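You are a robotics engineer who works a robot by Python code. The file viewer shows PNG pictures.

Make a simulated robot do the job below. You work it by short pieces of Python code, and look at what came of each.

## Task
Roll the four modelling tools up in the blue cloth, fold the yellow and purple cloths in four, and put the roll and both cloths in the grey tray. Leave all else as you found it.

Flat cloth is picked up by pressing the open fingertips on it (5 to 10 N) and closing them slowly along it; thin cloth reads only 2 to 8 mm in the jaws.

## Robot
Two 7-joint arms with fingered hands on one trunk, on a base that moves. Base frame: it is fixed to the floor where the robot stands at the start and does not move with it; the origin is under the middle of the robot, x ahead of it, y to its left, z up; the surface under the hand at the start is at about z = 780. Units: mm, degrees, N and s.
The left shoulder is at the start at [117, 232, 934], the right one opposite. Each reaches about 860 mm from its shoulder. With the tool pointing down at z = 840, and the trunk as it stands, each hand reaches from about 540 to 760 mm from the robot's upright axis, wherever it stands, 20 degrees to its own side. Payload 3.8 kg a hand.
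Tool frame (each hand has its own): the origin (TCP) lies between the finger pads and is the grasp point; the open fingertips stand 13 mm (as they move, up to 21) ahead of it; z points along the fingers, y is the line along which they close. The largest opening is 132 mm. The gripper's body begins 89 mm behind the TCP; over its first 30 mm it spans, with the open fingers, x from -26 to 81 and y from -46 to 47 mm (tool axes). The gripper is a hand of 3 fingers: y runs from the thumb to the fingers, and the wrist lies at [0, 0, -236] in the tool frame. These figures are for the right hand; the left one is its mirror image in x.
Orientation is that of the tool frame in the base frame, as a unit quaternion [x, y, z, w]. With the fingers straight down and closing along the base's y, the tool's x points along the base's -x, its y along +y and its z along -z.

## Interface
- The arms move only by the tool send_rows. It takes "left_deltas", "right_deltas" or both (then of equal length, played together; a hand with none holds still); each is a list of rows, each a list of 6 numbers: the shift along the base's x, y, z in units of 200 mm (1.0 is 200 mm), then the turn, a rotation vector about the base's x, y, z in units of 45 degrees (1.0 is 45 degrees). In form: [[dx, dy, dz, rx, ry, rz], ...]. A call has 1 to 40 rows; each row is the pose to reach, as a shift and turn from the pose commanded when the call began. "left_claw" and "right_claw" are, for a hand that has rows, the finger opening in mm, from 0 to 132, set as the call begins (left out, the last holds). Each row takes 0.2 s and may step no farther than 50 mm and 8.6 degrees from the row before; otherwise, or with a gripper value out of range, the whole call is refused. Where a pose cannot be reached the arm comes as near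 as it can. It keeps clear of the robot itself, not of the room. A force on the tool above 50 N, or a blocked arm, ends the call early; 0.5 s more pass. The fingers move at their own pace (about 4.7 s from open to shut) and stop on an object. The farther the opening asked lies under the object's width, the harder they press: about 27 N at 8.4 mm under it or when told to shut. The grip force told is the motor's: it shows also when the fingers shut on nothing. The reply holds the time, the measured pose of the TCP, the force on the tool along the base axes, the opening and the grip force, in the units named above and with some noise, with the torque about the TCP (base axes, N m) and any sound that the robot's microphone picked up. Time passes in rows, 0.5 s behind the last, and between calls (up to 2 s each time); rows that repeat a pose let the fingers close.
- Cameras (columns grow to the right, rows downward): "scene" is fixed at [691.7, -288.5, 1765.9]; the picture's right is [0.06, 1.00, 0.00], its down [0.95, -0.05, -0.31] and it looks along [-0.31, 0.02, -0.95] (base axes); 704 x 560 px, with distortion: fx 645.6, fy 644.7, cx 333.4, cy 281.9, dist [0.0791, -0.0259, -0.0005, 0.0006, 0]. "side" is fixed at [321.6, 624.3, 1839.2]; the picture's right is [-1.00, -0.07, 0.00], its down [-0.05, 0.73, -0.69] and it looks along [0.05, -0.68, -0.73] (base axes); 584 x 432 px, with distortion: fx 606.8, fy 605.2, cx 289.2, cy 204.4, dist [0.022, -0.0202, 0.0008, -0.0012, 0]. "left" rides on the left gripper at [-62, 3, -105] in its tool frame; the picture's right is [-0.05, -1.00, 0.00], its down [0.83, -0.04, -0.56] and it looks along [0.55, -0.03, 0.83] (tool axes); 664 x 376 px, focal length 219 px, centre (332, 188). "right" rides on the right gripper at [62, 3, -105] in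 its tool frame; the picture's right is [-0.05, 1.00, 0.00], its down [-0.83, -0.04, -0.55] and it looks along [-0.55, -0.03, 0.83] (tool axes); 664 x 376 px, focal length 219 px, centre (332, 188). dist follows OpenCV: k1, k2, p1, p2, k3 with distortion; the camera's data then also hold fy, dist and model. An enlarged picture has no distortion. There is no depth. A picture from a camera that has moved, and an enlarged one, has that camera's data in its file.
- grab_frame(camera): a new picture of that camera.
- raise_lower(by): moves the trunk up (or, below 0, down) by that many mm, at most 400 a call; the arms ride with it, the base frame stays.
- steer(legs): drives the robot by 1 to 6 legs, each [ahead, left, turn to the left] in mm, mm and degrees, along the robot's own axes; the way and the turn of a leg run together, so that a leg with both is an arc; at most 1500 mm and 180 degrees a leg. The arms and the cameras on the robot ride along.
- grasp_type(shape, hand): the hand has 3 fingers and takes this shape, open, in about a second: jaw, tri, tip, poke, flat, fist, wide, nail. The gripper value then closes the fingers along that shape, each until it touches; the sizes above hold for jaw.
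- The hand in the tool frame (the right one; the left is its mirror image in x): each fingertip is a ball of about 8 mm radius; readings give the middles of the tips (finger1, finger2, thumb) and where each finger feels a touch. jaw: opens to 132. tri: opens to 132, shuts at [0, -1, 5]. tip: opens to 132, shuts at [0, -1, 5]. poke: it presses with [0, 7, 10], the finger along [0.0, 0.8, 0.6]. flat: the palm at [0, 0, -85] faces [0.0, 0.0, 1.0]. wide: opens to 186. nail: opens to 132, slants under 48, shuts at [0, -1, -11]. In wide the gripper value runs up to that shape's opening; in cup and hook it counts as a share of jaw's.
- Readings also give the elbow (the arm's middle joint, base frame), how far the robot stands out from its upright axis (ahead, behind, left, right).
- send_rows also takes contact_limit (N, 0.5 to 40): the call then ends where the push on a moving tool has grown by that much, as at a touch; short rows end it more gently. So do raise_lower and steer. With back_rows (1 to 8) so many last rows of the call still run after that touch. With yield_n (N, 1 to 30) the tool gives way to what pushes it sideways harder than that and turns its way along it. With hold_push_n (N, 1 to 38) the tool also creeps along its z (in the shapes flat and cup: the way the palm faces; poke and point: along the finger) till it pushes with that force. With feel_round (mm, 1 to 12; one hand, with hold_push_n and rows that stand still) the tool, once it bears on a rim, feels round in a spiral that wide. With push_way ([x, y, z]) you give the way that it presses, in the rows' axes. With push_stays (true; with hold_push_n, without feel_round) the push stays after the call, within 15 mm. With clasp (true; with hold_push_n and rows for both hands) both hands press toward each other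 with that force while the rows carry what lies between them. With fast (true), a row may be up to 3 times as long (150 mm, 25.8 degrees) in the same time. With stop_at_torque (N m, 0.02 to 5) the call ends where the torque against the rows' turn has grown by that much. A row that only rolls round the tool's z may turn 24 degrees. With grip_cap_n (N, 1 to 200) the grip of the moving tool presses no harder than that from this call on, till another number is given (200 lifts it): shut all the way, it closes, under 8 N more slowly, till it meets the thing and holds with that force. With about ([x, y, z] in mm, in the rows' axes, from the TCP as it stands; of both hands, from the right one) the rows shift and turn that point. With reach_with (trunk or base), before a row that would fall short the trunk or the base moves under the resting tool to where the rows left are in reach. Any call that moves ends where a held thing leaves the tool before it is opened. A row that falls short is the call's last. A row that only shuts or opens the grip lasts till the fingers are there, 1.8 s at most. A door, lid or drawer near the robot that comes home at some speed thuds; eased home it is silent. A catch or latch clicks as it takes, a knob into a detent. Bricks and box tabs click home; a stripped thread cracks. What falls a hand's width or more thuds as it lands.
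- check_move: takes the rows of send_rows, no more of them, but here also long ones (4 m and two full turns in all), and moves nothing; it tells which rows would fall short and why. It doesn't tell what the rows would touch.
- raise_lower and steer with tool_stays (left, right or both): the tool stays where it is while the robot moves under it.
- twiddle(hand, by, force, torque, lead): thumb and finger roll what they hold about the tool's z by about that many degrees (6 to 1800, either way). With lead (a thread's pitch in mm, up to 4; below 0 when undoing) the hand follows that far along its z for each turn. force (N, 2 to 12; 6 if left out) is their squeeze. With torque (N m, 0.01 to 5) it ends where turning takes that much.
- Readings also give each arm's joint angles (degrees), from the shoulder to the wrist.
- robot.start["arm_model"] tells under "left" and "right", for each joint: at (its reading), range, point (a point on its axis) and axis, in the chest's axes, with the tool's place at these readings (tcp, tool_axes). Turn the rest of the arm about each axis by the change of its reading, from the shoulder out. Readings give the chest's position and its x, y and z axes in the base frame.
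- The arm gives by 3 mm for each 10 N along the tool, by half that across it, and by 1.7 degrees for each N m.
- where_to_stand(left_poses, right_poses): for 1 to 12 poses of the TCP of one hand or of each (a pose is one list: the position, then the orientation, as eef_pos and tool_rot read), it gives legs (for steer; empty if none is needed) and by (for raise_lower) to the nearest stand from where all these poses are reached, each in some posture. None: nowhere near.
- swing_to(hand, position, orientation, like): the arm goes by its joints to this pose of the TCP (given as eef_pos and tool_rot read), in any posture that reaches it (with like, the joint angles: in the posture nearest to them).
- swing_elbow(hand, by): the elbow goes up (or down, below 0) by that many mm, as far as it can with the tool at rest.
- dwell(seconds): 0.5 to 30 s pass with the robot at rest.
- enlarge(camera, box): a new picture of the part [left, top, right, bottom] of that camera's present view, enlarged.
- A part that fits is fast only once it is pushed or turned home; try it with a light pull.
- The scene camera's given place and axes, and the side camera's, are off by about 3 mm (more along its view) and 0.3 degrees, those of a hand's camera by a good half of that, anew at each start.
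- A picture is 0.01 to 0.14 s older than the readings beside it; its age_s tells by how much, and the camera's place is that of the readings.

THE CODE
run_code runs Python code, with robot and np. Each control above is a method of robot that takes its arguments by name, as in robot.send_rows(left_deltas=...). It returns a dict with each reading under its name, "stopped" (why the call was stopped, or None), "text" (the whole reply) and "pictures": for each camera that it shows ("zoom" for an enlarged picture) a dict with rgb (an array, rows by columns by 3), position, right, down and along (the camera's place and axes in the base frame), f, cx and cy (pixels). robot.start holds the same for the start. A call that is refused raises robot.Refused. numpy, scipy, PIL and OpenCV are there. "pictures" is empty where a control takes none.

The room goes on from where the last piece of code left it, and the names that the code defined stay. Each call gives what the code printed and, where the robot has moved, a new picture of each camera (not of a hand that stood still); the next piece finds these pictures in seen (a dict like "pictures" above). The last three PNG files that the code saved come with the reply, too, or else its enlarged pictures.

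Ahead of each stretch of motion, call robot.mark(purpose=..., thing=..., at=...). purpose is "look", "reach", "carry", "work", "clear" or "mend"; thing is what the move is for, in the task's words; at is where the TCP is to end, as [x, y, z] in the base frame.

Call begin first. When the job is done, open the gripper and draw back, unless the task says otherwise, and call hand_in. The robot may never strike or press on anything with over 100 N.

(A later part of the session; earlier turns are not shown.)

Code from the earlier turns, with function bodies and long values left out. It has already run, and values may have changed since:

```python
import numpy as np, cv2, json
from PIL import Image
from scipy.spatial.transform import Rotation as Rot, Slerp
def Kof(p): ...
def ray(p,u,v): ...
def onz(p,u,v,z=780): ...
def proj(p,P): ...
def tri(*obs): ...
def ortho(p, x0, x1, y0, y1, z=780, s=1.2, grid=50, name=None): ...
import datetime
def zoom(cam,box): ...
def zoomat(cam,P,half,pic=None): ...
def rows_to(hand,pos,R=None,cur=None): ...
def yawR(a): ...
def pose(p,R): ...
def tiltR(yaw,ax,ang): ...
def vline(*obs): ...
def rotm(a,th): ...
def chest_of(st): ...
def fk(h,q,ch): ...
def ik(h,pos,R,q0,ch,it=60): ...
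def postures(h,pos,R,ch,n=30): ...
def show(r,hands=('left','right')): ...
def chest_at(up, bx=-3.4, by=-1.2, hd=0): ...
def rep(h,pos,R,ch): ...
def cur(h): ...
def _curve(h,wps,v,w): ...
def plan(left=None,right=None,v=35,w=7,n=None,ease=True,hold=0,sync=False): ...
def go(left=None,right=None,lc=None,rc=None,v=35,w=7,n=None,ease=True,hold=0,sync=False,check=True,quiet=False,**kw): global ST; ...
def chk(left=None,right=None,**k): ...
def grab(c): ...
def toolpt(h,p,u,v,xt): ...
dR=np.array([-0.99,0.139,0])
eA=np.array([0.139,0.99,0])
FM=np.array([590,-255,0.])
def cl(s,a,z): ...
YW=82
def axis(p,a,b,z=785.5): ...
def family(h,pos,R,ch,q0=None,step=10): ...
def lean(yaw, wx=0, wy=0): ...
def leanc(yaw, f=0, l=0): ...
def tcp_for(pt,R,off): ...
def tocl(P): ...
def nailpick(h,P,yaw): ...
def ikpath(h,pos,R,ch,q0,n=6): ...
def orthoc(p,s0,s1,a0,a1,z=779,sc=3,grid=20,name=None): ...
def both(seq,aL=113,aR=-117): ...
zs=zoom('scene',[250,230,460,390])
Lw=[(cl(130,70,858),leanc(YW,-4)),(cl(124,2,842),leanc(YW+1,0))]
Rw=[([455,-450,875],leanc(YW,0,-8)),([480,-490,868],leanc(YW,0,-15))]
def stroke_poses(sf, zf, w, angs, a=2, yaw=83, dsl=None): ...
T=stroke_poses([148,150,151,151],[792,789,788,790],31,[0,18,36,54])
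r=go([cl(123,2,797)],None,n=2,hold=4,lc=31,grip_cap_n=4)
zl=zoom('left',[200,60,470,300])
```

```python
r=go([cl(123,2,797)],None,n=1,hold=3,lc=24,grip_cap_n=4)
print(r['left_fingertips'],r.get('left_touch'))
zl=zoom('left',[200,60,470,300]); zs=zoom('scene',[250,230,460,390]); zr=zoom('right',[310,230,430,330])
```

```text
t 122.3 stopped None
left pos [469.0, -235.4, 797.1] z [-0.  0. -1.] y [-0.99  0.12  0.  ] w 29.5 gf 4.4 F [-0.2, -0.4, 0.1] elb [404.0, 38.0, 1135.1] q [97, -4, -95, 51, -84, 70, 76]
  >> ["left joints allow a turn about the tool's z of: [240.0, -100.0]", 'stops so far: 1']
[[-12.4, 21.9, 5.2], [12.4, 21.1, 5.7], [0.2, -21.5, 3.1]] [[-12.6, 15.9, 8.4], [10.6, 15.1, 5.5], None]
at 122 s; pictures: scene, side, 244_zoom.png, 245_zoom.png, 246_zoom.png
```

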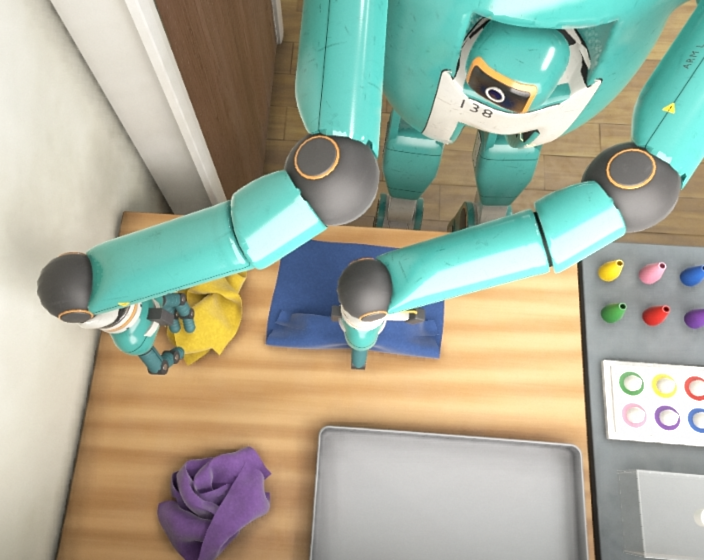

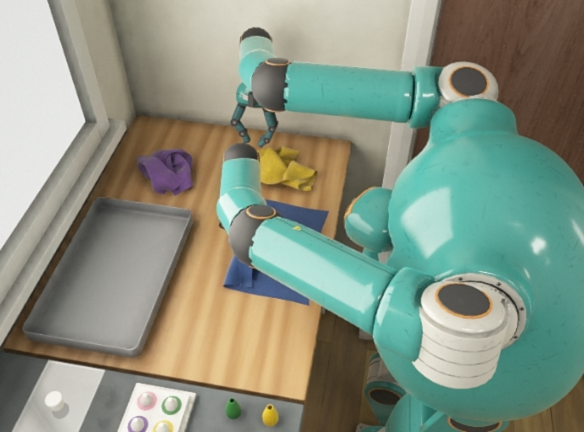

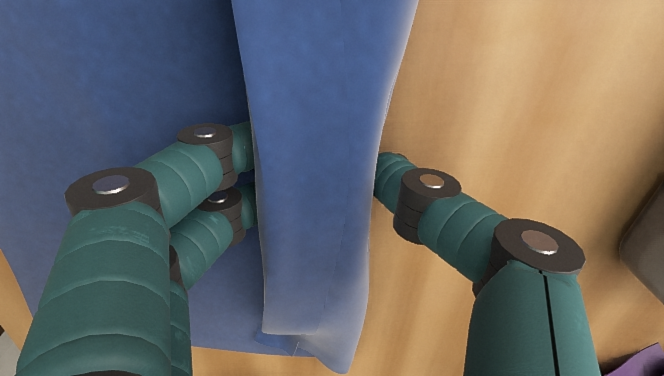

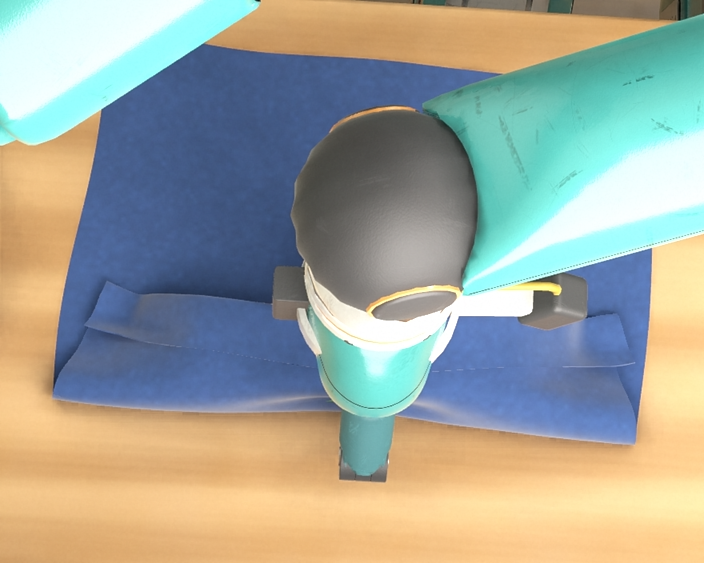

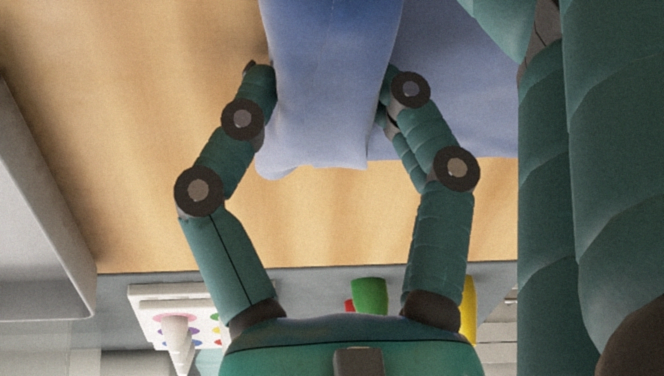

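```python
robot.mark(purpose='work',thing='roll the tools up in the blue cloth',at=cl(140,2,808).tolist())
T=stroke_poses([146,147,148],[789,788.5,789],27,[16,33,50],a=3)
r=go(T,None,v=6,w=6)
print(r['left_fingertips'],r.get('left_touch'))
zl=zoom('left',[200,60,470,300]); zs=zoom('scene',[250,230,460,390]); zr=zoom('right',[320,200,460,320])
```

```text
t 124.8 stopped None
left pos [453.6, -232.3, 809.0] z [ 0.76 -0.11 -0.64] y [-0.64  0.07 -0.77] w 23.4 gf 0.1 F [-0.2, -0.3, 0.0] elb [364.1, -14.0, 1171.0] q [110, -14, -117, 82, -129, 76, 140]
  >> ["left joints allow a turn about the tool's z of: [320.0, -60.0]", 'stops so far: 1']
[[-11.6, 20.5, 6.5], [12.1, 20.7, 4.7], [-0.5, -21.1, 3.3]] None
at 125 s; pictures: scene, left, side, 250_zoom.png, 251_zoom.png, 252_zoom.png
```

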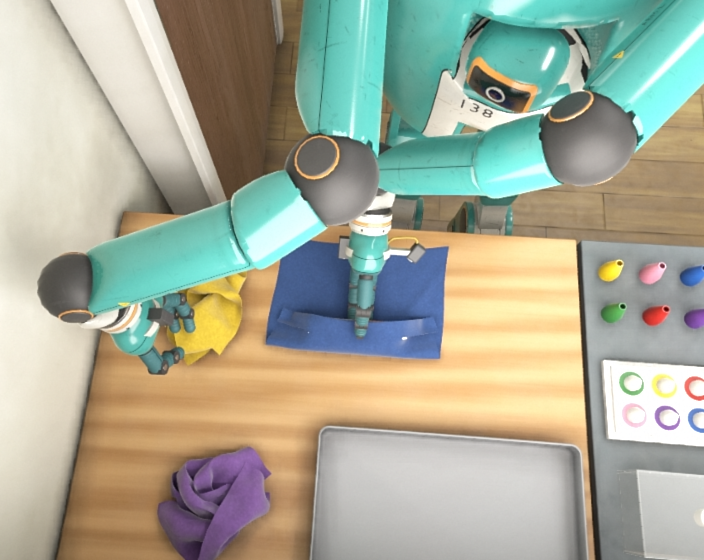

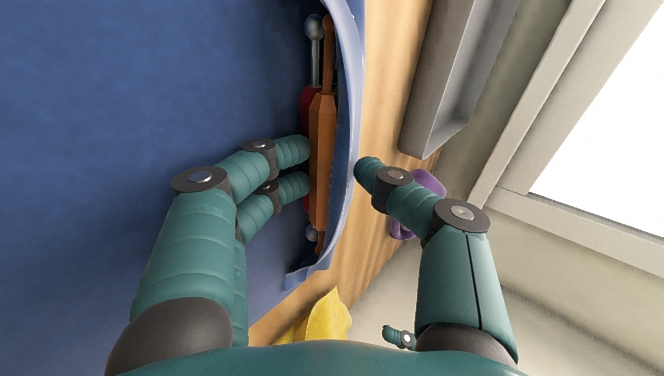

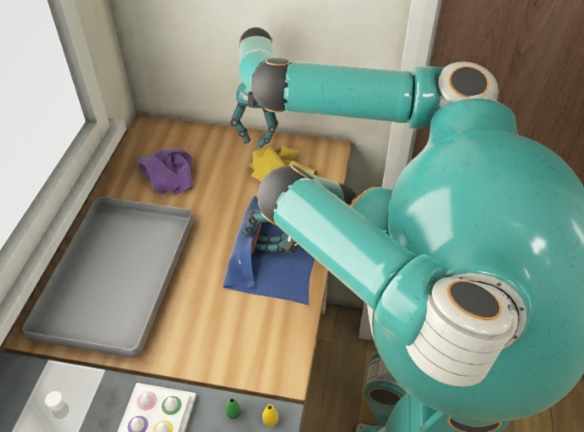

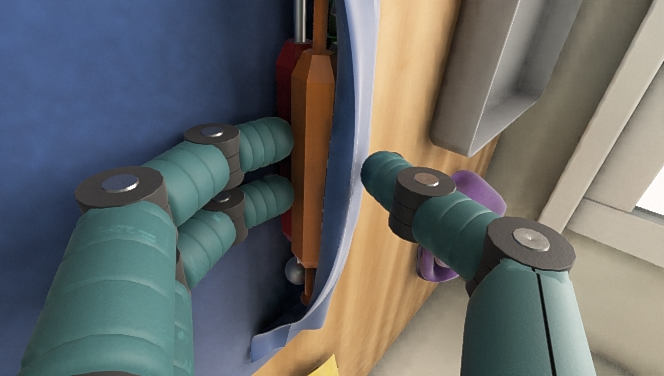

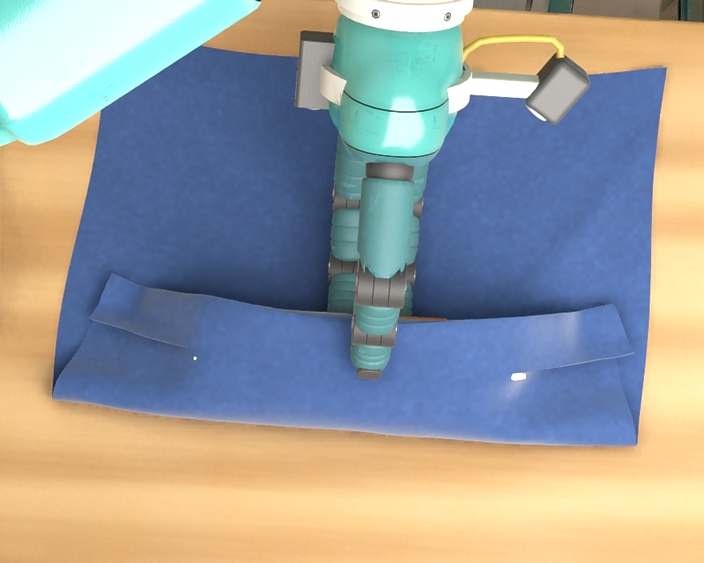

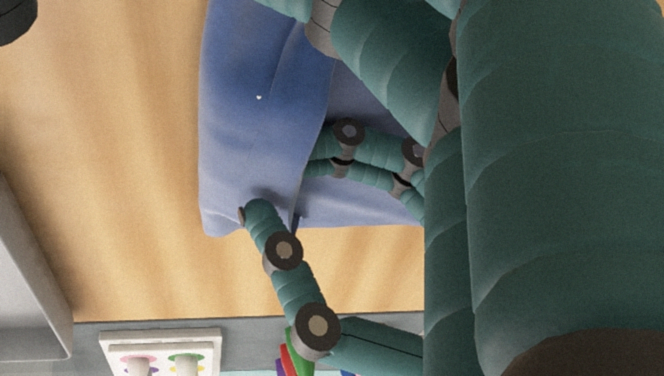

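```python
def ona(p,u,v,a):
    o,d=ray(p,u,v);t=(a-(o-FM)@eA)/(d@eA);return tocl(o+t*d)
print('orange end',ona(zl,321,53,46),'red end',ona(zl,299,44,47),'orange far',ona(zl,312,262,-43),'red far ball',ona(zl,296,270,-65))
print('thumb',tocl(cur('left')[0]+cur('left')[1].apply([0,-21,3.5])),'fingers',tocl(cur('left')[0]+cur('left')[1].apply([0,20.6,5.5])))
print('ridge scene',[tocl(onz(zs,*q,810)) for q in[(200,296),(300,313),(430,321),(550,313)]])
for q in [(359,100),(358,160),(349,230)]:
    print(q,[ona(zl,*q,a) for a in(30,15,0,-15,-30)])
print('white tips',tocl(onz(zs,195,358,803)),tocl(onz(zs,518,377,803)))
zl2=zoom('left',[270,0,400,140]); zside=zoom('side',[205,185,325,305])
```

```text
orange end [149.6  46.  812.1] red end [150.1  47.  804.6] orange far [137.4 -43.  803.1] red far ball [130.  -65.  786.6]
thumb [122.    3.8 822.8] fingers [147.2   3.2 789.7]
ridge scene [array([148.4, -76.7, 810. ]), array([144.2, -30.6, 810. ]), array([145.3,  28.5, 810. ]), array([153.6,  82.6, 810. ])]
(359, 100) [array([130.2,  30. , 812.7]), array([ 89.4,  15. , 785.7]), array([ 48.6,   0. , 758.6]), array([  7.7, -15. , 731.5]), array([-33.1, -30. , 704.5])]
(358, 160) [array([165. ,  30. , 837.4]), array([139.7,  15. , 821.3]), array([114.3,   0. , 805.2]), array([ 89. , -15. , 789.2]), array([ 63.6, -30. , 773.1])]
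(349, 230) [array([186. ,  30. , 850.8]), array([169.9,  15. , 840.6]), array([153.8,   0. , 830.4]), array([137.8, -15. , 820.2]), array([121.7, -30. , 810. ])]
white tips [121.  -76.6 803. ] [124.3  70.2 803. ]
at 125 s; pictures: 254_zoom.png, 255_zoom.png
```

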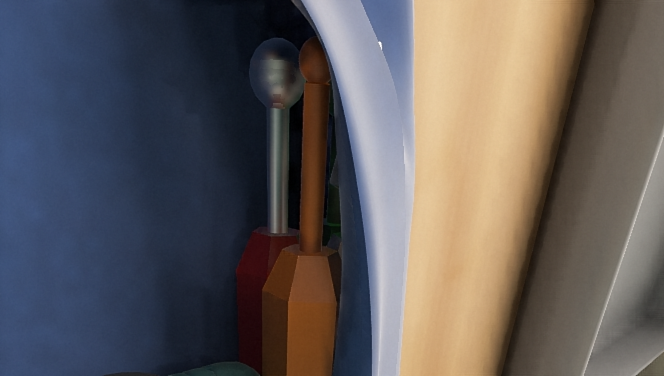

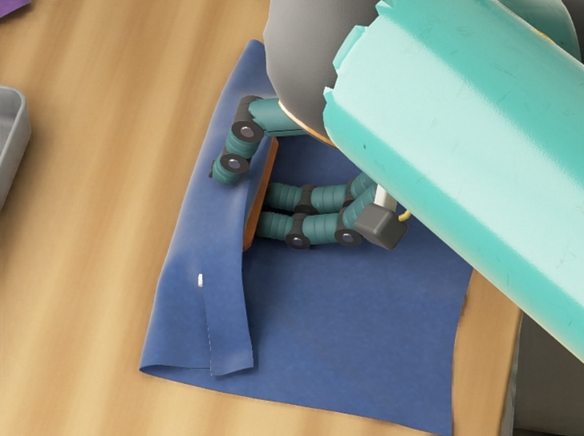

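```python
robot.mark(purpose='clear',thing='bundle of tools in the blue cloth',at=cl(195,10,825).tolist())
T=stroke_poses([145.5,144.5],[792,794],24,[50,50],a=3)
r=go(T,None,n=3,quiet=True)
T=stroke_poses([150,172,200],[793,795,808],24,[50,48,42],a=3)
r=go(T,None,v=10)
zl=zoom('left',[230,0,450,300]); zs=zoom('scene',[250,230,460,390]); zside=zoom('side',[205,185,325,305])
```

```text
t 127.5 stopped None
left pos [404.5, -224.6, 825.6] z [ 0.67 -0.1  -0.74] y [-0.73  0.09 -0.67] w 23.4 gf 0.0 F [0.0, -0.2, -0.4] elb [371.9, -7.9, 1190.0] q [112, -11, -109, 90, -123, 78, 139]
  >> ["left joints allow a turn about the tool's z of: [320.0, -60.0]", 'stops so far: 1']
at 128 s; pictures: scene, left, side, 260_zoom.png, 261_zoom.png, 262_zoom.png
```

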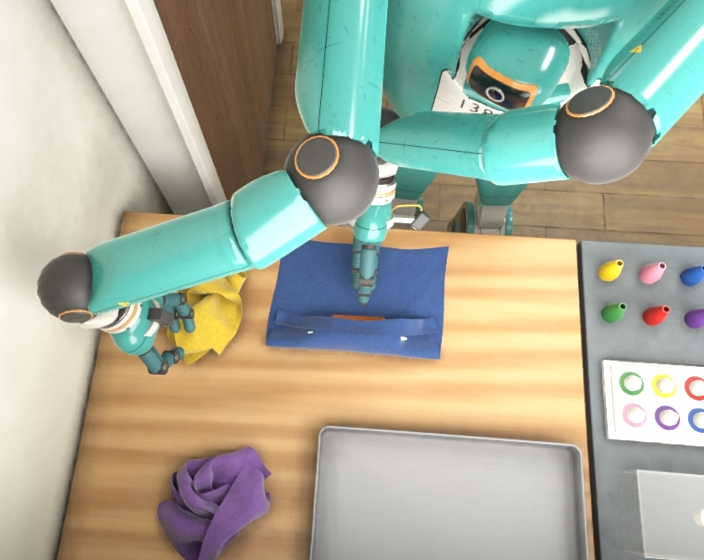

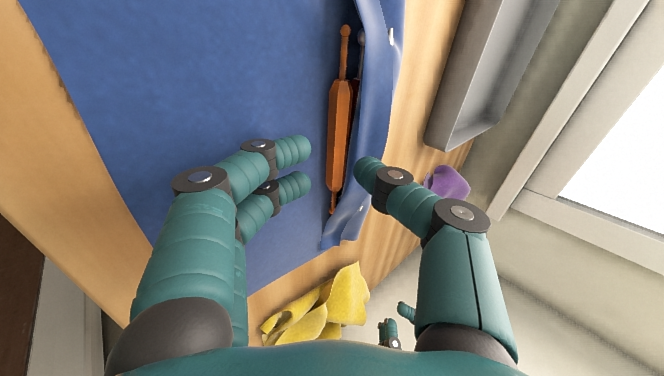

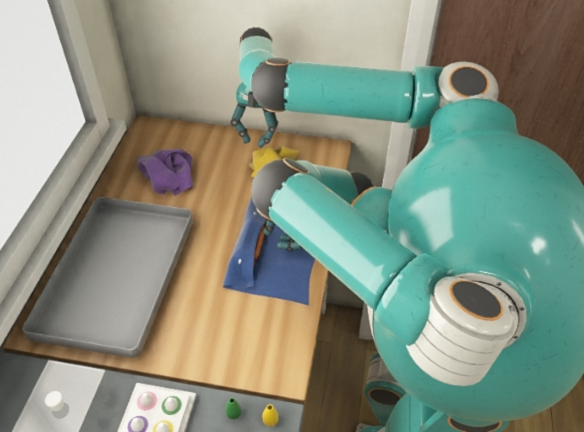

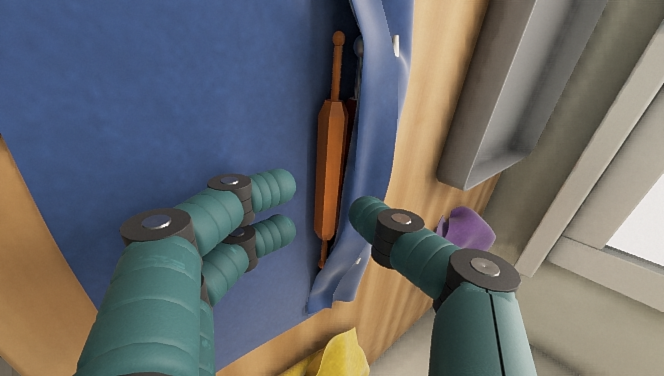

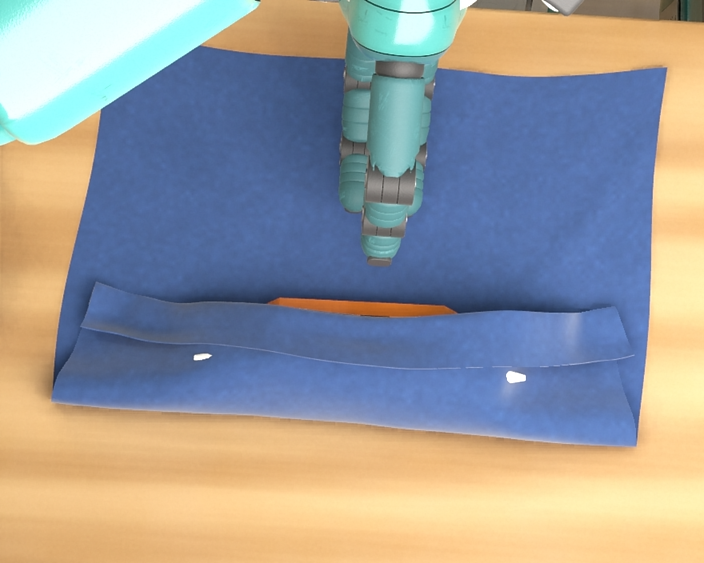

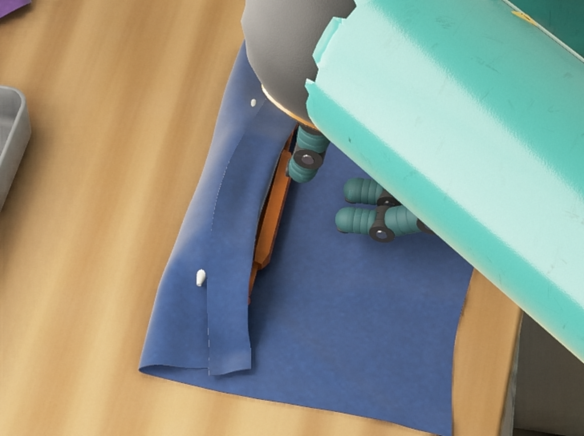

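```python
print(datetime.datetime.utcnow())
print('near left',tocl(onz(zs,666,68,779)),'orange',tocl(onz(zs,275,306,787)),tocl(onz(zs,452,313,787)),'crease',tocl(onz(zs,350,422,787)))
def yaw_of(d): return np.degrees(np.arctan2(-d[0],d[1]))   # yaw whose tool y (thumb to fingers) is d
yL=yaw_of(-dR-eA)%360; yR=yaw_of(-dR+eA); print(yL,yR,yaw_of(dR+eA),yaw_of(dR-eA))
for yl,yr in[(yL-360,yR),(yL,yR),(yL-180,yR+180)]:
  for ll in(0,-6):
    Lw=[(cl(240,70,850),leanc(82+(yl-82)*.33,-20)),(cl(255,105,840),leanc(82+(yl-82)*.67,-5)),(cl(265,118,812),leanc(yl))]
    Rw=[(cl(180,-190,872),leanc(82+(yr-82)*.33,0,-8)),(cl(235,-140,850),leanc(82+(yr-82)*.67,0,-3)),(cl(266,-112,812),leanc(yr,0,ll))]
    seq=[(262,792),(235,860),(160,905),(90,885),(55,835),(55,797)]
    print(round(yl),round(yr),ll,end=': ')
    chk(Lw+[(cl(s,112,z),leanc(yl)) for s,z in seq],Rw+[(cl(s,-110,z),leanc(yr,0,ll)) for s,z in seq],sync=True,v=45,w=8)
```

```text
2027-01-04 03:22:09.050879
near left [289.6 136.6 779. ] orange [152.6 -42.8 787. ] [156.   39.6 787. ] crease [100.7  -4.  787. ]
217.00768607051555 -52.992313929484446 37.00768607051556 127.00768607051556
-143 -53 0: Traceback (most recent call last):
  File "code57", line 12, in <module>
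    chk(Lw+[(cl(s,112,z),leanc(yl)) for s,z in seq],Rw+[(cl(s,-110,z),leanc(yr,0,ll)) for s,z in seq],sync=True,v=45,w=8)
    ~~~^^^^^^^^^^^^^^^^^^^^^^^^^^^^^^^^^^^^^^^^^^^^^^^^^^^^^^^^^^^^^^^^^^^^^^^^^^^^^^^^^^^^^^^^^^^^^^^^^^^^^^^^^^^^^^^^^^
  File "code11", line 46, in chk
    def chk(left=None,right=None,**k): print(robot.check_move(**plan(left,right,**k))['text'].split('\nleft finger')[0].split('\nright finger')[0])
                                             ~~~~~~~~~~~~~~~~^^^^^^^^^^^^^^^^^^^^^^^^
Refused: the rows must be a list of 1 to 40 entries
at 128 s; pictures: none, as the robot has not moved
```

```python
def chkw(left=None,right=None):
    a={}
    for h,x in(('left',left),('right',right)):
        if x is None: continue
        P,Rs,_=_curve(h,x,1,1)
        a[h+'_deltas']=[list((p-P[0])/200)+list(np.degrees((R*Rs[0].inv()).as_rotvec())/45) for p,R in zip(P[1:],Rs[1:])]
    n=max(len(v) for v in a.values())
    for k in a: a[k]=[list(map(float,r)) for r in a[k]+[a[k][-1]]*(n-len(a[k]))]
    t=robot.check_move(**a)['text']; print(' | '.join(l[:230] for l in t.split('\n') if 'fingertips' not in l)); return 'every row is in reach' in t
for yl,yr in[(yL-360,yR),(yL,yR),(yL-180,yR+180)]:
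  for ll in(0,-6):
    Lw=[(cl(240,70,850),leanc(82+(yl-82)*.33,-20)),(cl(255,105,840),leanc(82+(yl-82)*.67,-5)),(cl(265,118,812),leanc(yl))]
    Rw=[(cl(180,-190,872),leanc(82+(yr-82)*.33,0,-8)),(cl(235,-140,850),leanc(82+(yr-82)*.67,0,-3)),(cl(266,-112,812),leanc(yr,0,ll))]
    seq=[(262,792),(235,860),(160,905),(90,885),(55,835),(55,797)]
    print(round(yl),round(yr),ll,end=': ')
    chkw(Lw+[(cl(s,112,z),leanc(yl)) for s,z in seq],Rw+[(cl(s,-110,z),leanc(yr,0,ll)) for s,z in seq])
```

```text
-143 -53 0: left hand would fall short: row 3 (row 3: the arm would meet the robot's body; short by 26.0 mm and 233.0 degrees; another posture of the arm reaches the last pose; with reach_with the robot looks for a place from which the rows a | right hand would fall short: row 3, 4 (row 3: joint 2, 3 at its end (1 is at the shoulder); short by 3.0 mm and 1.0 degrees; another posture of the arm reaches the last pose; with reach_with the robot looks for a place from which 
-143 -53 -6: left hand would fall short: row 3 (row 3: the arm would meet the robot's body; short by 26.0 mm and 233.0 degrees; another posture of the arm reaches the last pose; with reach_with the robot looks for a place from which the rows a
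217 -53 0: left hand would fall short: row 2, 3, 4, 5, 6, 7, 8, 9 (row 2: joint 6, 7 at its end (1 is at the shoulder); short by 12.0 mm and 14.0 degrees; another posture of the arm reaches the last pose; with reach_with the robot looks for  | right hand would fall short: row 3, 4 (row 3: the arm would meet the other arm; short by 9.0 mm and 7.0 degrees; another posture of the arm reaches the last pose; with reach_with the robot looks for a place from which the rows are
217 -53 -6: left hand would fall short: row 2, 3, 4, 5, 6, 7, 8, 9 (row 2: joint 6, 7 at its end (1 is at the shoulder); short by 12.0 mm and 14.0 degrees; another posture of the arm reaches the last pose; with reach_with the robot looks for  | right hand would fall short: row 4 (row 4: the arm would meet the other arm; short by 5.0 mm and 0.0 degrees; another posture of the arm reaches the last pose; with reach_with the robot looks for a place from which the rows are in
37 127 0: right hand would fall short: row 4 (row 4: joint 2, 3 at its end (1 is at the shoulder); short by 21.0 mm and 0.0 degrees; another posture of the arm reaches the last pose; with reach_with the robot looks for a place from which th
37 127 -6: left hand would fall short: row 3 (row 3: the arm would meet the other arm; short by 9.0 mm and 4.0 degrees; another posture of the arm reaches the last pose; with reach_with the robot looks for a place from which the rows are in
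at 128 s; pictures: scene, side
```

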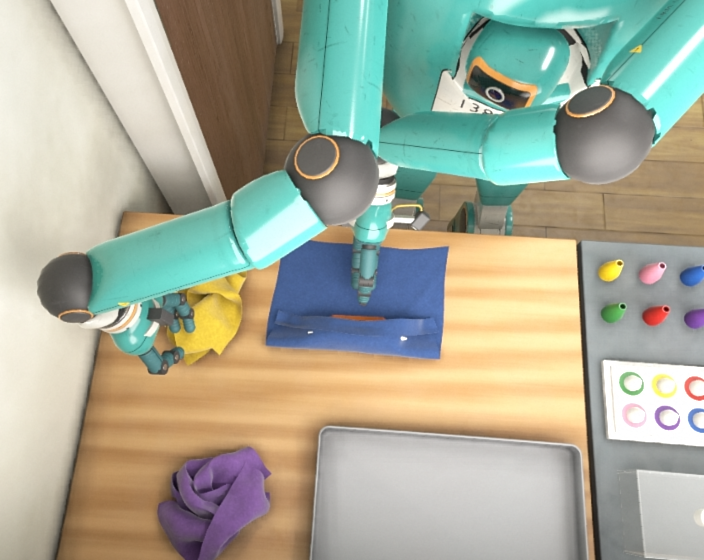

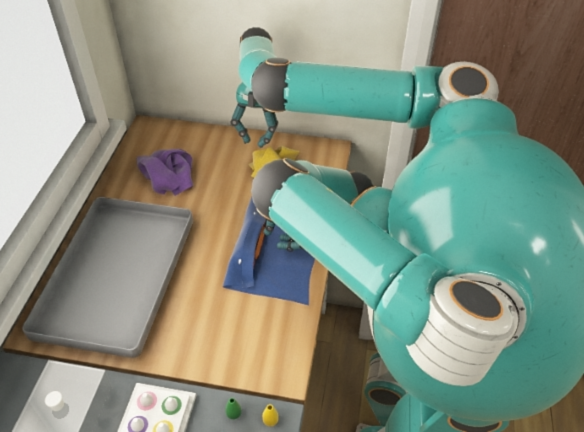

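```python
def leant(yaw,ax=0,ay=0):
    # lean in the tool's own axes: wrist toward tool +x by ax, toward tool +y by ay
    return yawR(yaw)*Rot.from_rotvec(np.radians([ay,-ax,0]))
print(leant(37,10,0).apply([0,0,-1]).round(2),yawR(37).apply([1,0,0]).round(2),leant(37,0,10).apply([0,0,-1]).round(2),yawR(37).apply([0,1,0]).round(2))
for yl,al,yr,ar in[(37,-6,-53,-6),(37,-10,-53,-10),(37,-6,127,6),(37,-10,127,10),(37,0,-53,-8)]:
    RL_,RR_=leant(yl,al),leant(yr,ar)
    print(yl,al,yr,ar,RL_.apply([0,0,-1]).round(2),RR_.apply([0,0,-1]).round(2),end=': ')
    Lw=[(cl(240,80,850),leanc(65,-15,5)),(cl(258,112,840),RL_),(cl(266,115,812),RL_)]
    Rw=[(cl(180,-190,872),leanc(82+(yr-82)*.4,0,-8)),(cl(235,-140,850),leanc(82+(yr-82)*.8,4,-6)),(cl(266,-112,812),RR_)]
    seq=[(262,792),(235,860),(160,905),(90,885),(55,835),(55,797)]
    chkw(Lw+[(cl(s,112,z),RL_) for s,z in seq],Rw+[(cl(s,-110,z),RR_) for s,z in seq])
```

```text
[-0.14 -0.1   0.98] [-0.8 -0.6  0. ] [-0.1   0.14  0.98] [-0.6  0.8  0. ]
37 -6 -53 -6 [0.08 0.06 0.99] [ 0.06 -0.08  0.99]: every row is in reach
37 -10 -53 -10 [0.14 0.1  0.98] [ 0.1  -0.14  0.98]: every row is in reach
37 -6 127 6 [0.08 0.06 0.99] [ 0.06 -0.08  0.99]: left hand would fall short: row 3 (row 3: the arm would meet the other arm; short by 8.0 mm and 0.0 degrees; another posture of the arm reaches the last pose; with reach_with the robot looks for a place from which the rows are in 
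37 -10 127 10 [0.14 0.1  0.98] [ 0.1  -0.14  0.98]: left hand would fall short: row 5 (row 5: the arm would meet the other arm; short by 3.0 mm and 0.0 degrees; another posture of the arm reaches the last pose; with reach_with the robot looks for a place from which the rows are in 
37 0 -53 -8 [0. 0. 1.] [ 0.08 -0.11  0.99]: every row is in reach
at 128 s; pictures: scene, side
```

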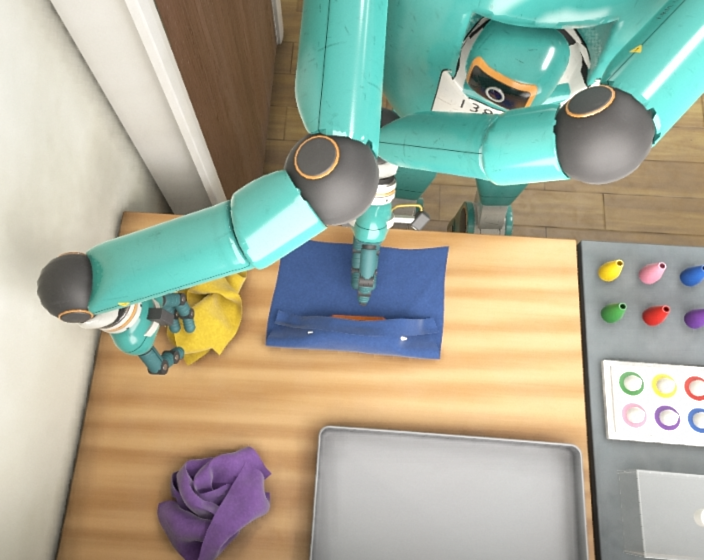

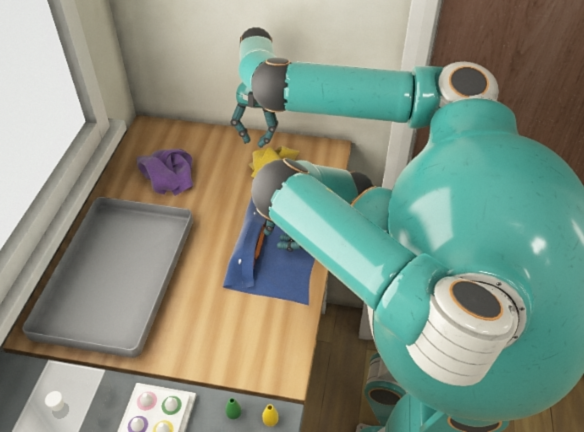

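```python
RL_,RR_=leant(37,-3,-1.8),leant(-53,-5,-2.3)
robot.mark(purpose='reach',thing='blue cloth, near corners',at=cl(267,-107,791).tolist())
Lw=[(cl(238,80,848),leanc(65,-15,5)),(cl(256,110,835),RL_),(cl(262,111,812),RL_)]
Rw=[(cl(185,-190,872),leanc(28,0,-8)),(cl(245,-130,850),leanc(-30,4,-6)),(cl(267,-107,812),RR_)]
r=go(Lw,Rw,lc=24,rc=24,v=35,w=8,sync=True)
pl=grab('left');pr=grab('right')
Image.fromarray(np.hstack([orthoc(pr,180,330,-180,-30,sc=3.5),orthoc(pl,180,330,30,180,sc=3.5)])).save('a.png')
```

```text
t 131.6 stopped None
left pos [345.3, -110.0, 811.2] z [-0.06 -0.01 -1.  ] y [-0.6   0.8   0.03] w 23.4 gf 0.1 F [-0.3, -0.1, -0.2] elb [454.1, 127.1, 1206.0] q [105, 17, -105, 106, -91, 56, 64]
right pos [310.6, -323.5, 811.7] z [-0.01  0.09 -1.  ] y [0.8  0.6  0.04] w 24.5 gf 0.2 F [-0.2, 0.1, -0.1] elb [361.1, -83.0, 1183.1] q [114, -20, 147, 134, 113, 70, 38]
  >> ["left joints allow a turn about the tool's z of: [230.0, -110.0]", "right joints allow a turn about the tool's z of: [130.0, 0.0]", 'stops so far: 1']
at 132 s; pictures: scene, right, left, side, a.png
```

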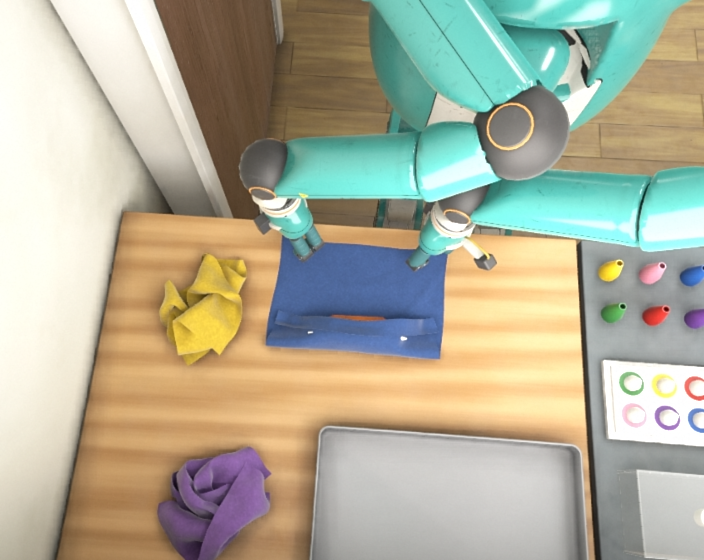

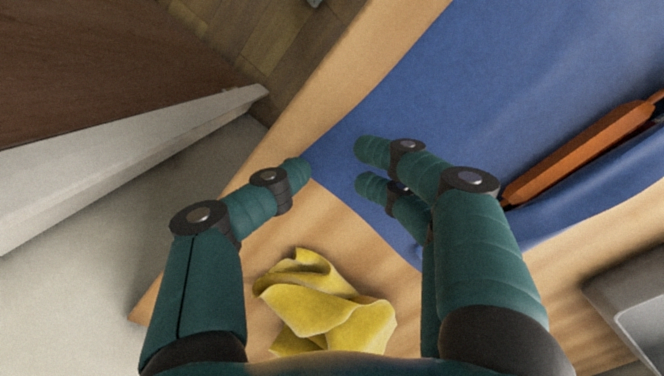

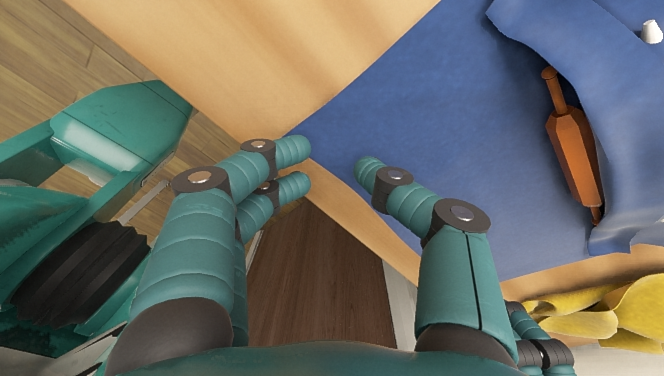

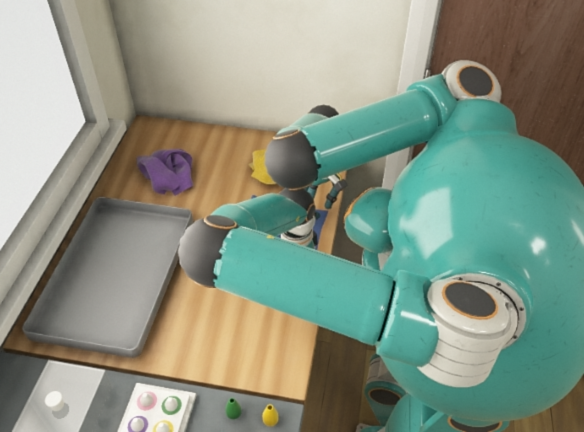

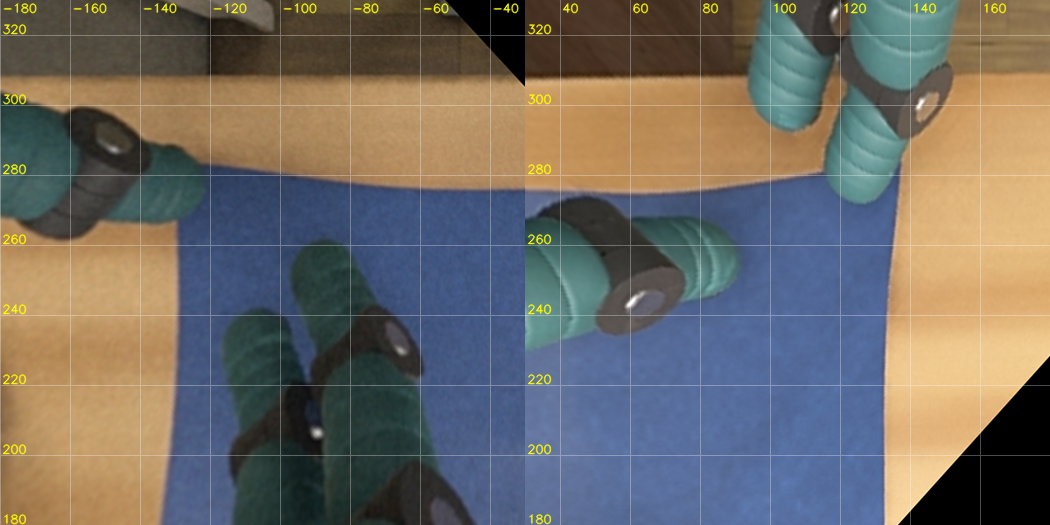

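```python
def pinch(L=None,R=None,shift=11,F=5,n=5,cap=20):
    # L,R: (position xy, orientation, inward direction)
    z0={'left':794,'right':793}
    go([(np.r_[L[0][:2],z0['left']],L[1])] if L else None,[(np.r_[R[0][:2],z0['right']],R[1])] if R else None,v=10,quiet=True)
    r=go([cur('left')[0]] if L else None,[cur('right')[0]] if R else None,n=4,hold_push_n=F,check=False,quiet=True)
    print('F',[r[h+'_wrist_force'] for h,x in(('left',L),('right',R)) if x])
    kw={}
    if L: kw['lc']=0
    if R: kw['rc']=0
    return go([cur('left')[0]+shift*L[2]] if L else None,[cur('right')[0]+shift*R[2]] if R else None,n=n,ease=False,hold=3,hold_push_n=F,grip_cap_n=cap,check=False,**kw)
q=np.sqrt(.5)
r=pinch((cl(257.5,110.5,0),RL_,(-dR-eA)*q),(cl(264.4,-109.4,0),RR_,(-dR+eA)*q))
zl=zoom('left',[200,70,480,250]); zr=zoom('right',[190,70,470,250])
```

```text
F [[0.5, 0.3, 7.1], [0.1, 0.2, 6.4]]
t 136.0 stopped None
left pos [357.5, -118.1, 791.8] z [-0.06 -0.   -1.  ] y [-0.6   0.8   0.03] w 0.0 gf 19.8 F [-0.2, -1.5, 2.0] elb [452.0, 120.0, 1190.0] q [103, 15, -106, 101, -91, 56, 60]
right pos [322.6, -319.3, 792.9] z [-0.02  0.09 -1.  ] y [0.8  0.6  0.04] w 0.0 gf 20.3 F [0.8, 1.3, 3.4] elb [360.0, -81.9, 1173.0] q [112, -20, 148, 130, 114, 68, 41]
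  >> ["left joints allow a turn about the tool's z of: [230.0, -110.0]", "right joints allow a turn about the tool's z of: [130.0, 0.0]", 'stops so far: 1']
at 136 s; pictures: scene, right, left, side, 286_zoom.png, 287_zoom.png
```

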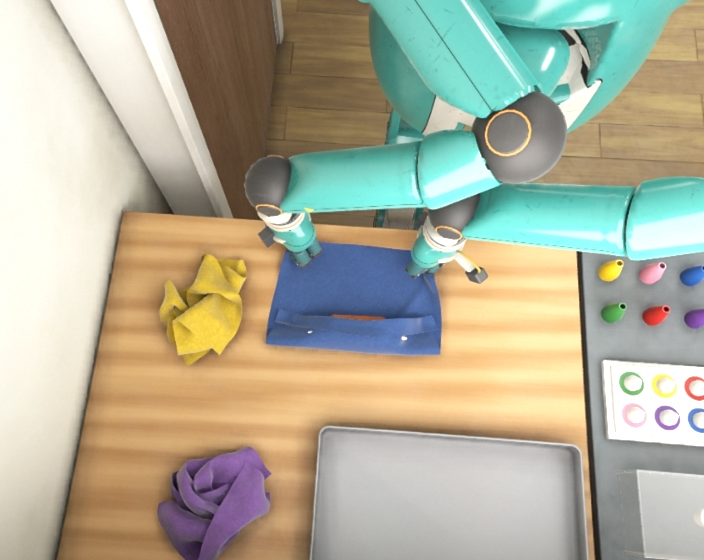

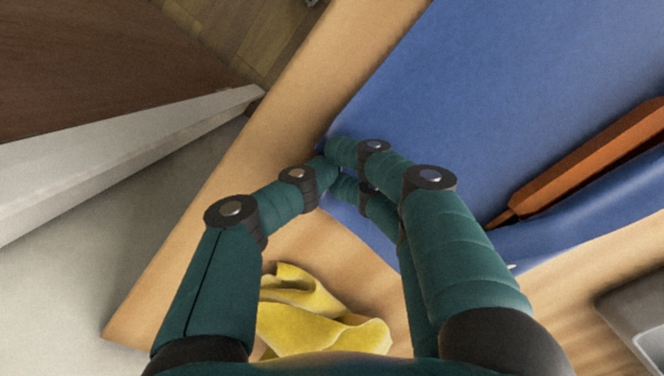

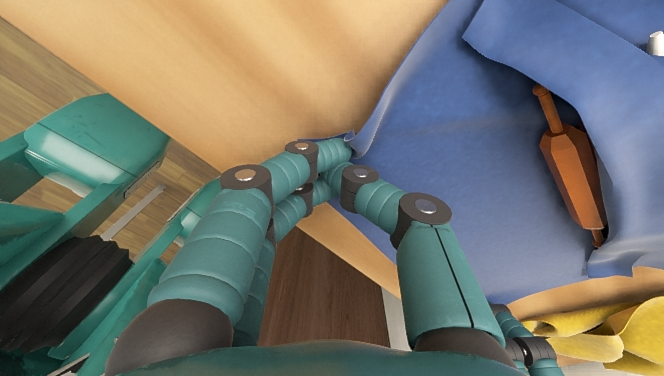

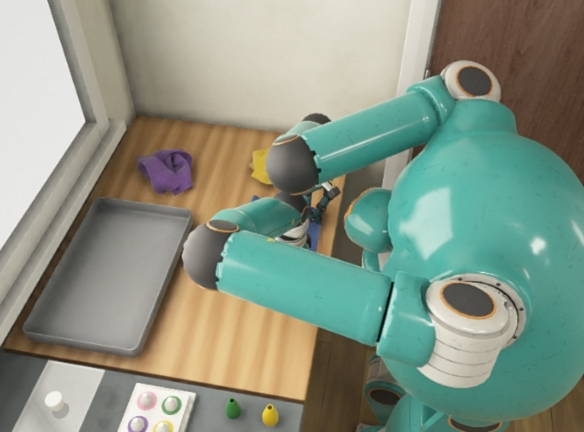

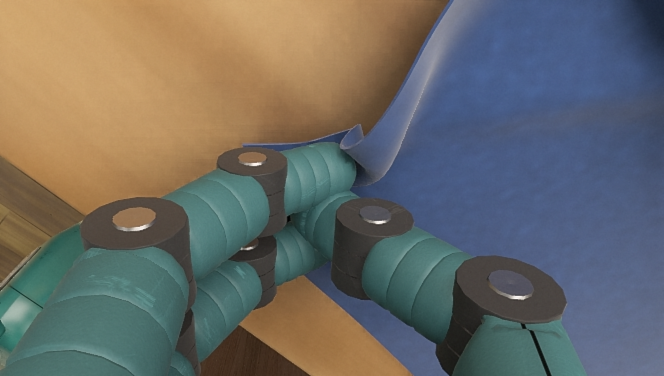

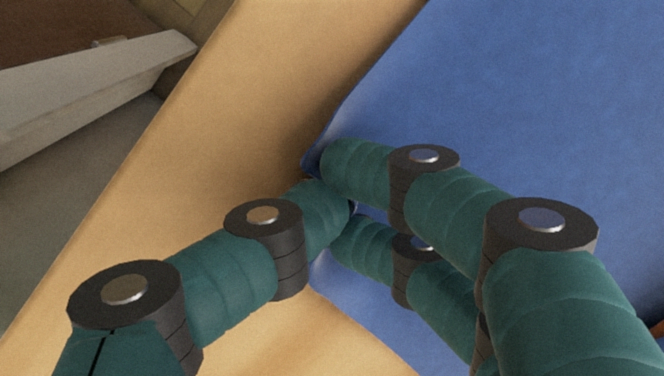

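```python
robot.mark(purpose='work',thing='blue cloth, wind its long part round the tools',at=cl(55,-105,797).tolist())
pL,_=cur('left');pR,_=cur('right'); print(tocl(pL),tocl(pR))
r=go([pL+[0,0,30]-4*dR],[pR+[0,0,30]-4*dR],n=4)
zl=zoom('left',[200,70,480,250]); zr=zoom('right',[190,70,470,250]); zs=zoom('scene',[250,210,460,370])
```

```text
[249.2 103.2 791.8] [ 255.8 -100.8  792.9]
t 137.3 stopped None
left pos [361.1, -118.3, 821.3] z [-0.06  0.   -1.  ] y [-0.6   0.8   0.04] w 0.0 gf 8.4 F [-0.3, -0.3, -0.4] elb [455.0, 130.2, 1203.0] q [104, 17, -102, 103, -89, 60, 60]
right pos [326.1, -320.7, 821.8] z [-0.02  0.09 -1.  ] y [0.8  0.6  0.04] w 0.0 gf 19.6 F [-0.1, 0.1, -0.4] elb [355.9, -74.9, 1188.0] q [115, -21, 145, 132, 110, 71, 43]
  >> ["left joints allow a turn about the tool's z of: [230.0, -90.0]", "right joints allow a turn about the tool's z of: [130.0, 0.0]", 'stops so far: 1']
at 137 s; pictures: scene, right, left, side, 291_zoom.png, 292_zoom.png, 293_zoom.png
```

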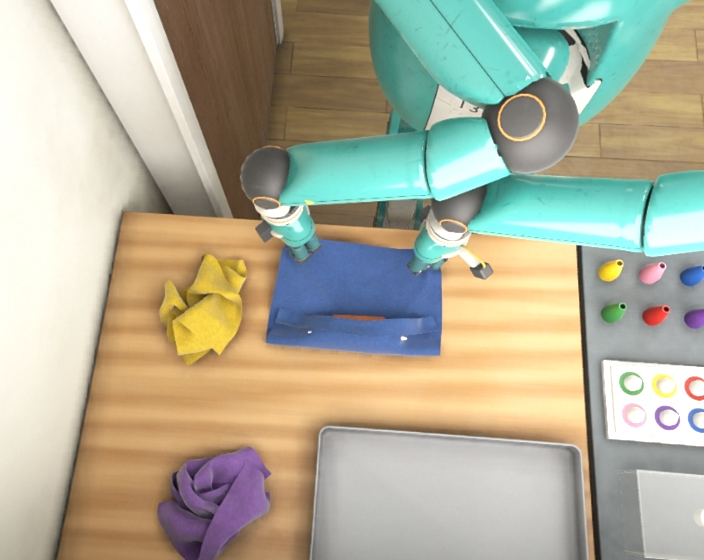

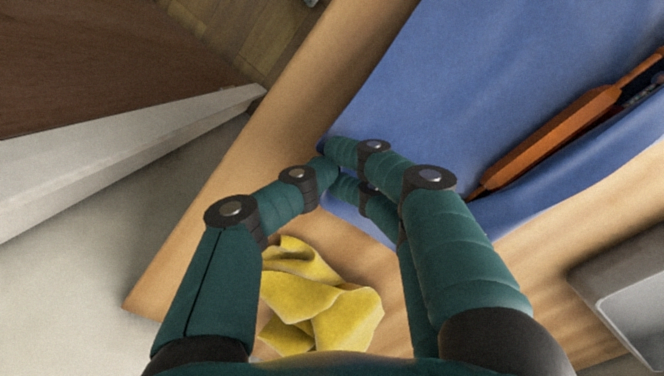

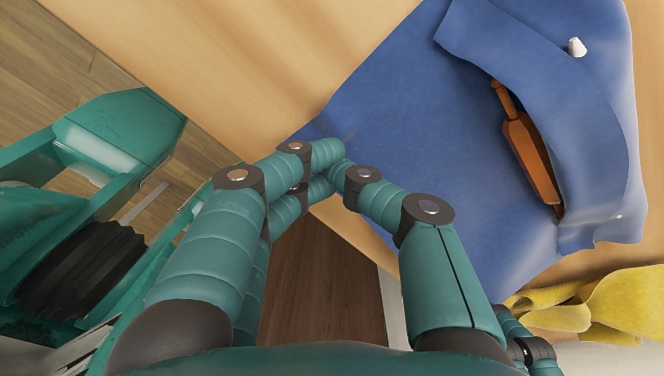

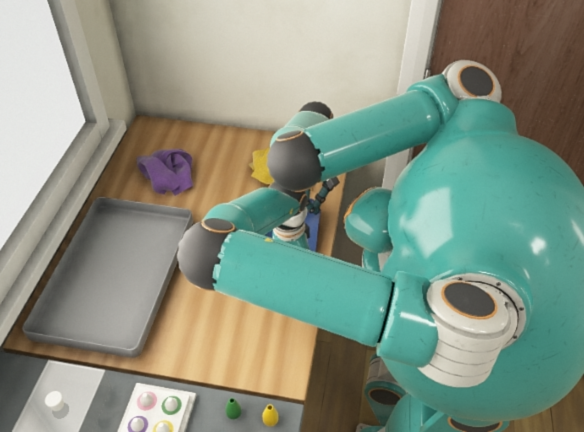

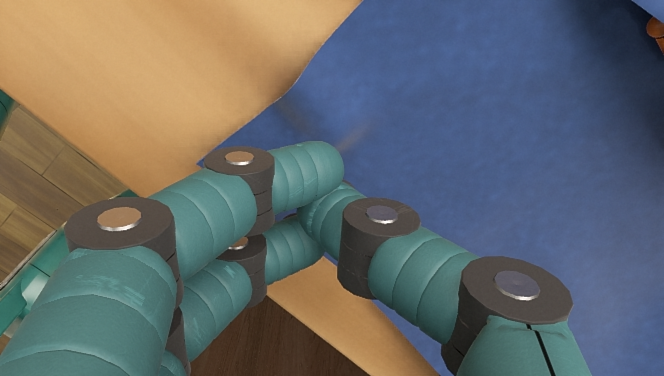

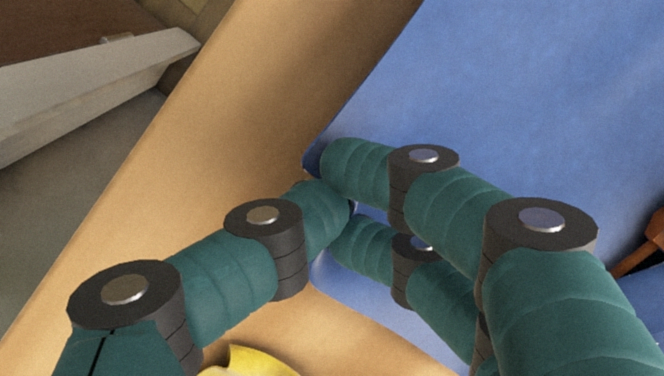

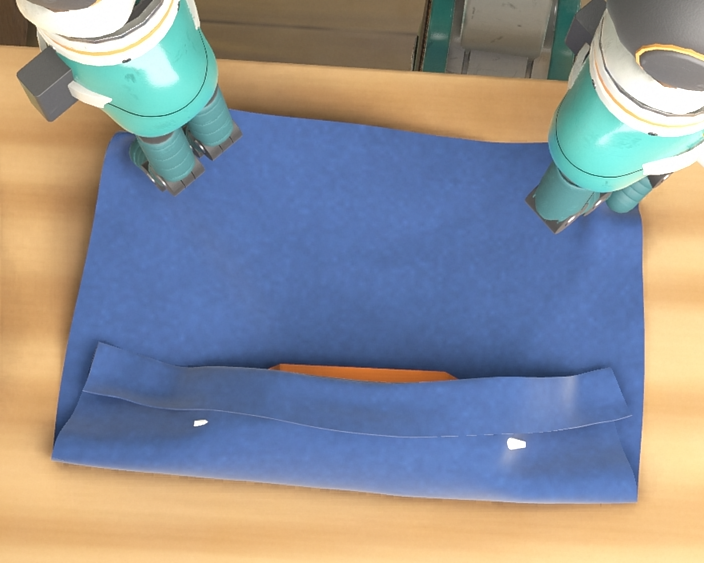

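```python
pl=seen['left']
orthoc(pl,180,330,20,190,sc=4,name='a.png');
print(tocl(onz(zl,198,163,779)))
```

```text
[281.6 127.1 779. ]
at 137 s; pictures: a.png
```

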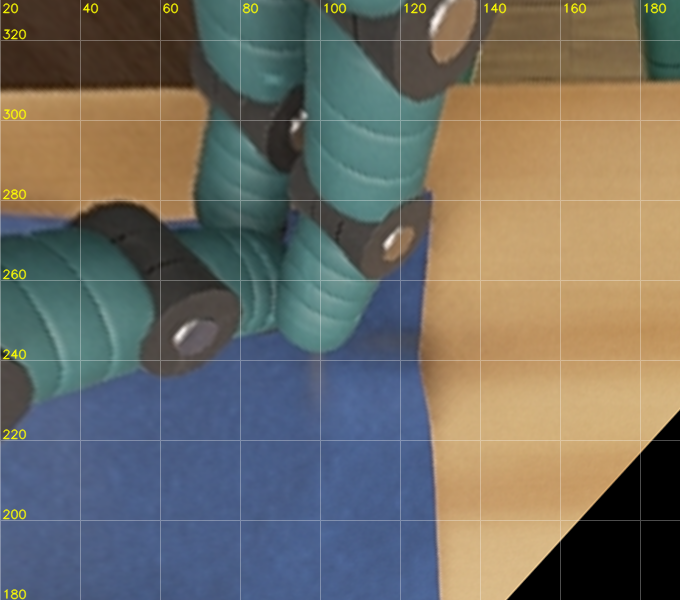

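```python
robot.mark(purpose='mend',thing='blue cloth, near left corner',at=cl(251,97,792).tolist())
RL_=leant(37,0,-2.5)
r=go([(cl(251,97,806),RL_)],None,lc=32,n=6,quiet=True)
r=pinch(L=(cl(251,97,0),RL_,(-dR-eA)*q),shift=12,F=6,n=6)
pL,_=cur('left')
r=go([pL+[0,0,30]],None,n=4)
zl=zoom('left',[200,70,480,250])
```

```text
F [[1.0, 0.1, 7.9]]
t 143.2 stopped None
left pos [361.6, -133.6, 791.3] z [-0.03  0.04 -1.  ] y [-0.61  0.79  0.05] w 0.0 gf 20.5 F [-0.5, 0.2, 1.2] elb [445.2, 102.1, 1182.1] q [102, 11, -104, 96, -90, 60, 60]
  >> ["left joints allow a turn about the tool's z of: [230.0, -110.0]", 'stops so far: 1']
t 144.8 stopped None
left pos [362.5, -133.3, 821.4] z [-0.03  0.04 -1.  ] y [-0.61  0.79  0.05] w 0.0 gf 5.7 F [-0.3, -0.1, -0.4] elb [450.9, 119.1, 1176.9] q [100, 14, -97, 99, -92, 68, 60]
  >> ["left joints allow a turn about the tool's z of: [30.0, -110.0]", 'stops so far: 1']
at 145 s; pictures: scene, left, side, 303_zoom.png
```

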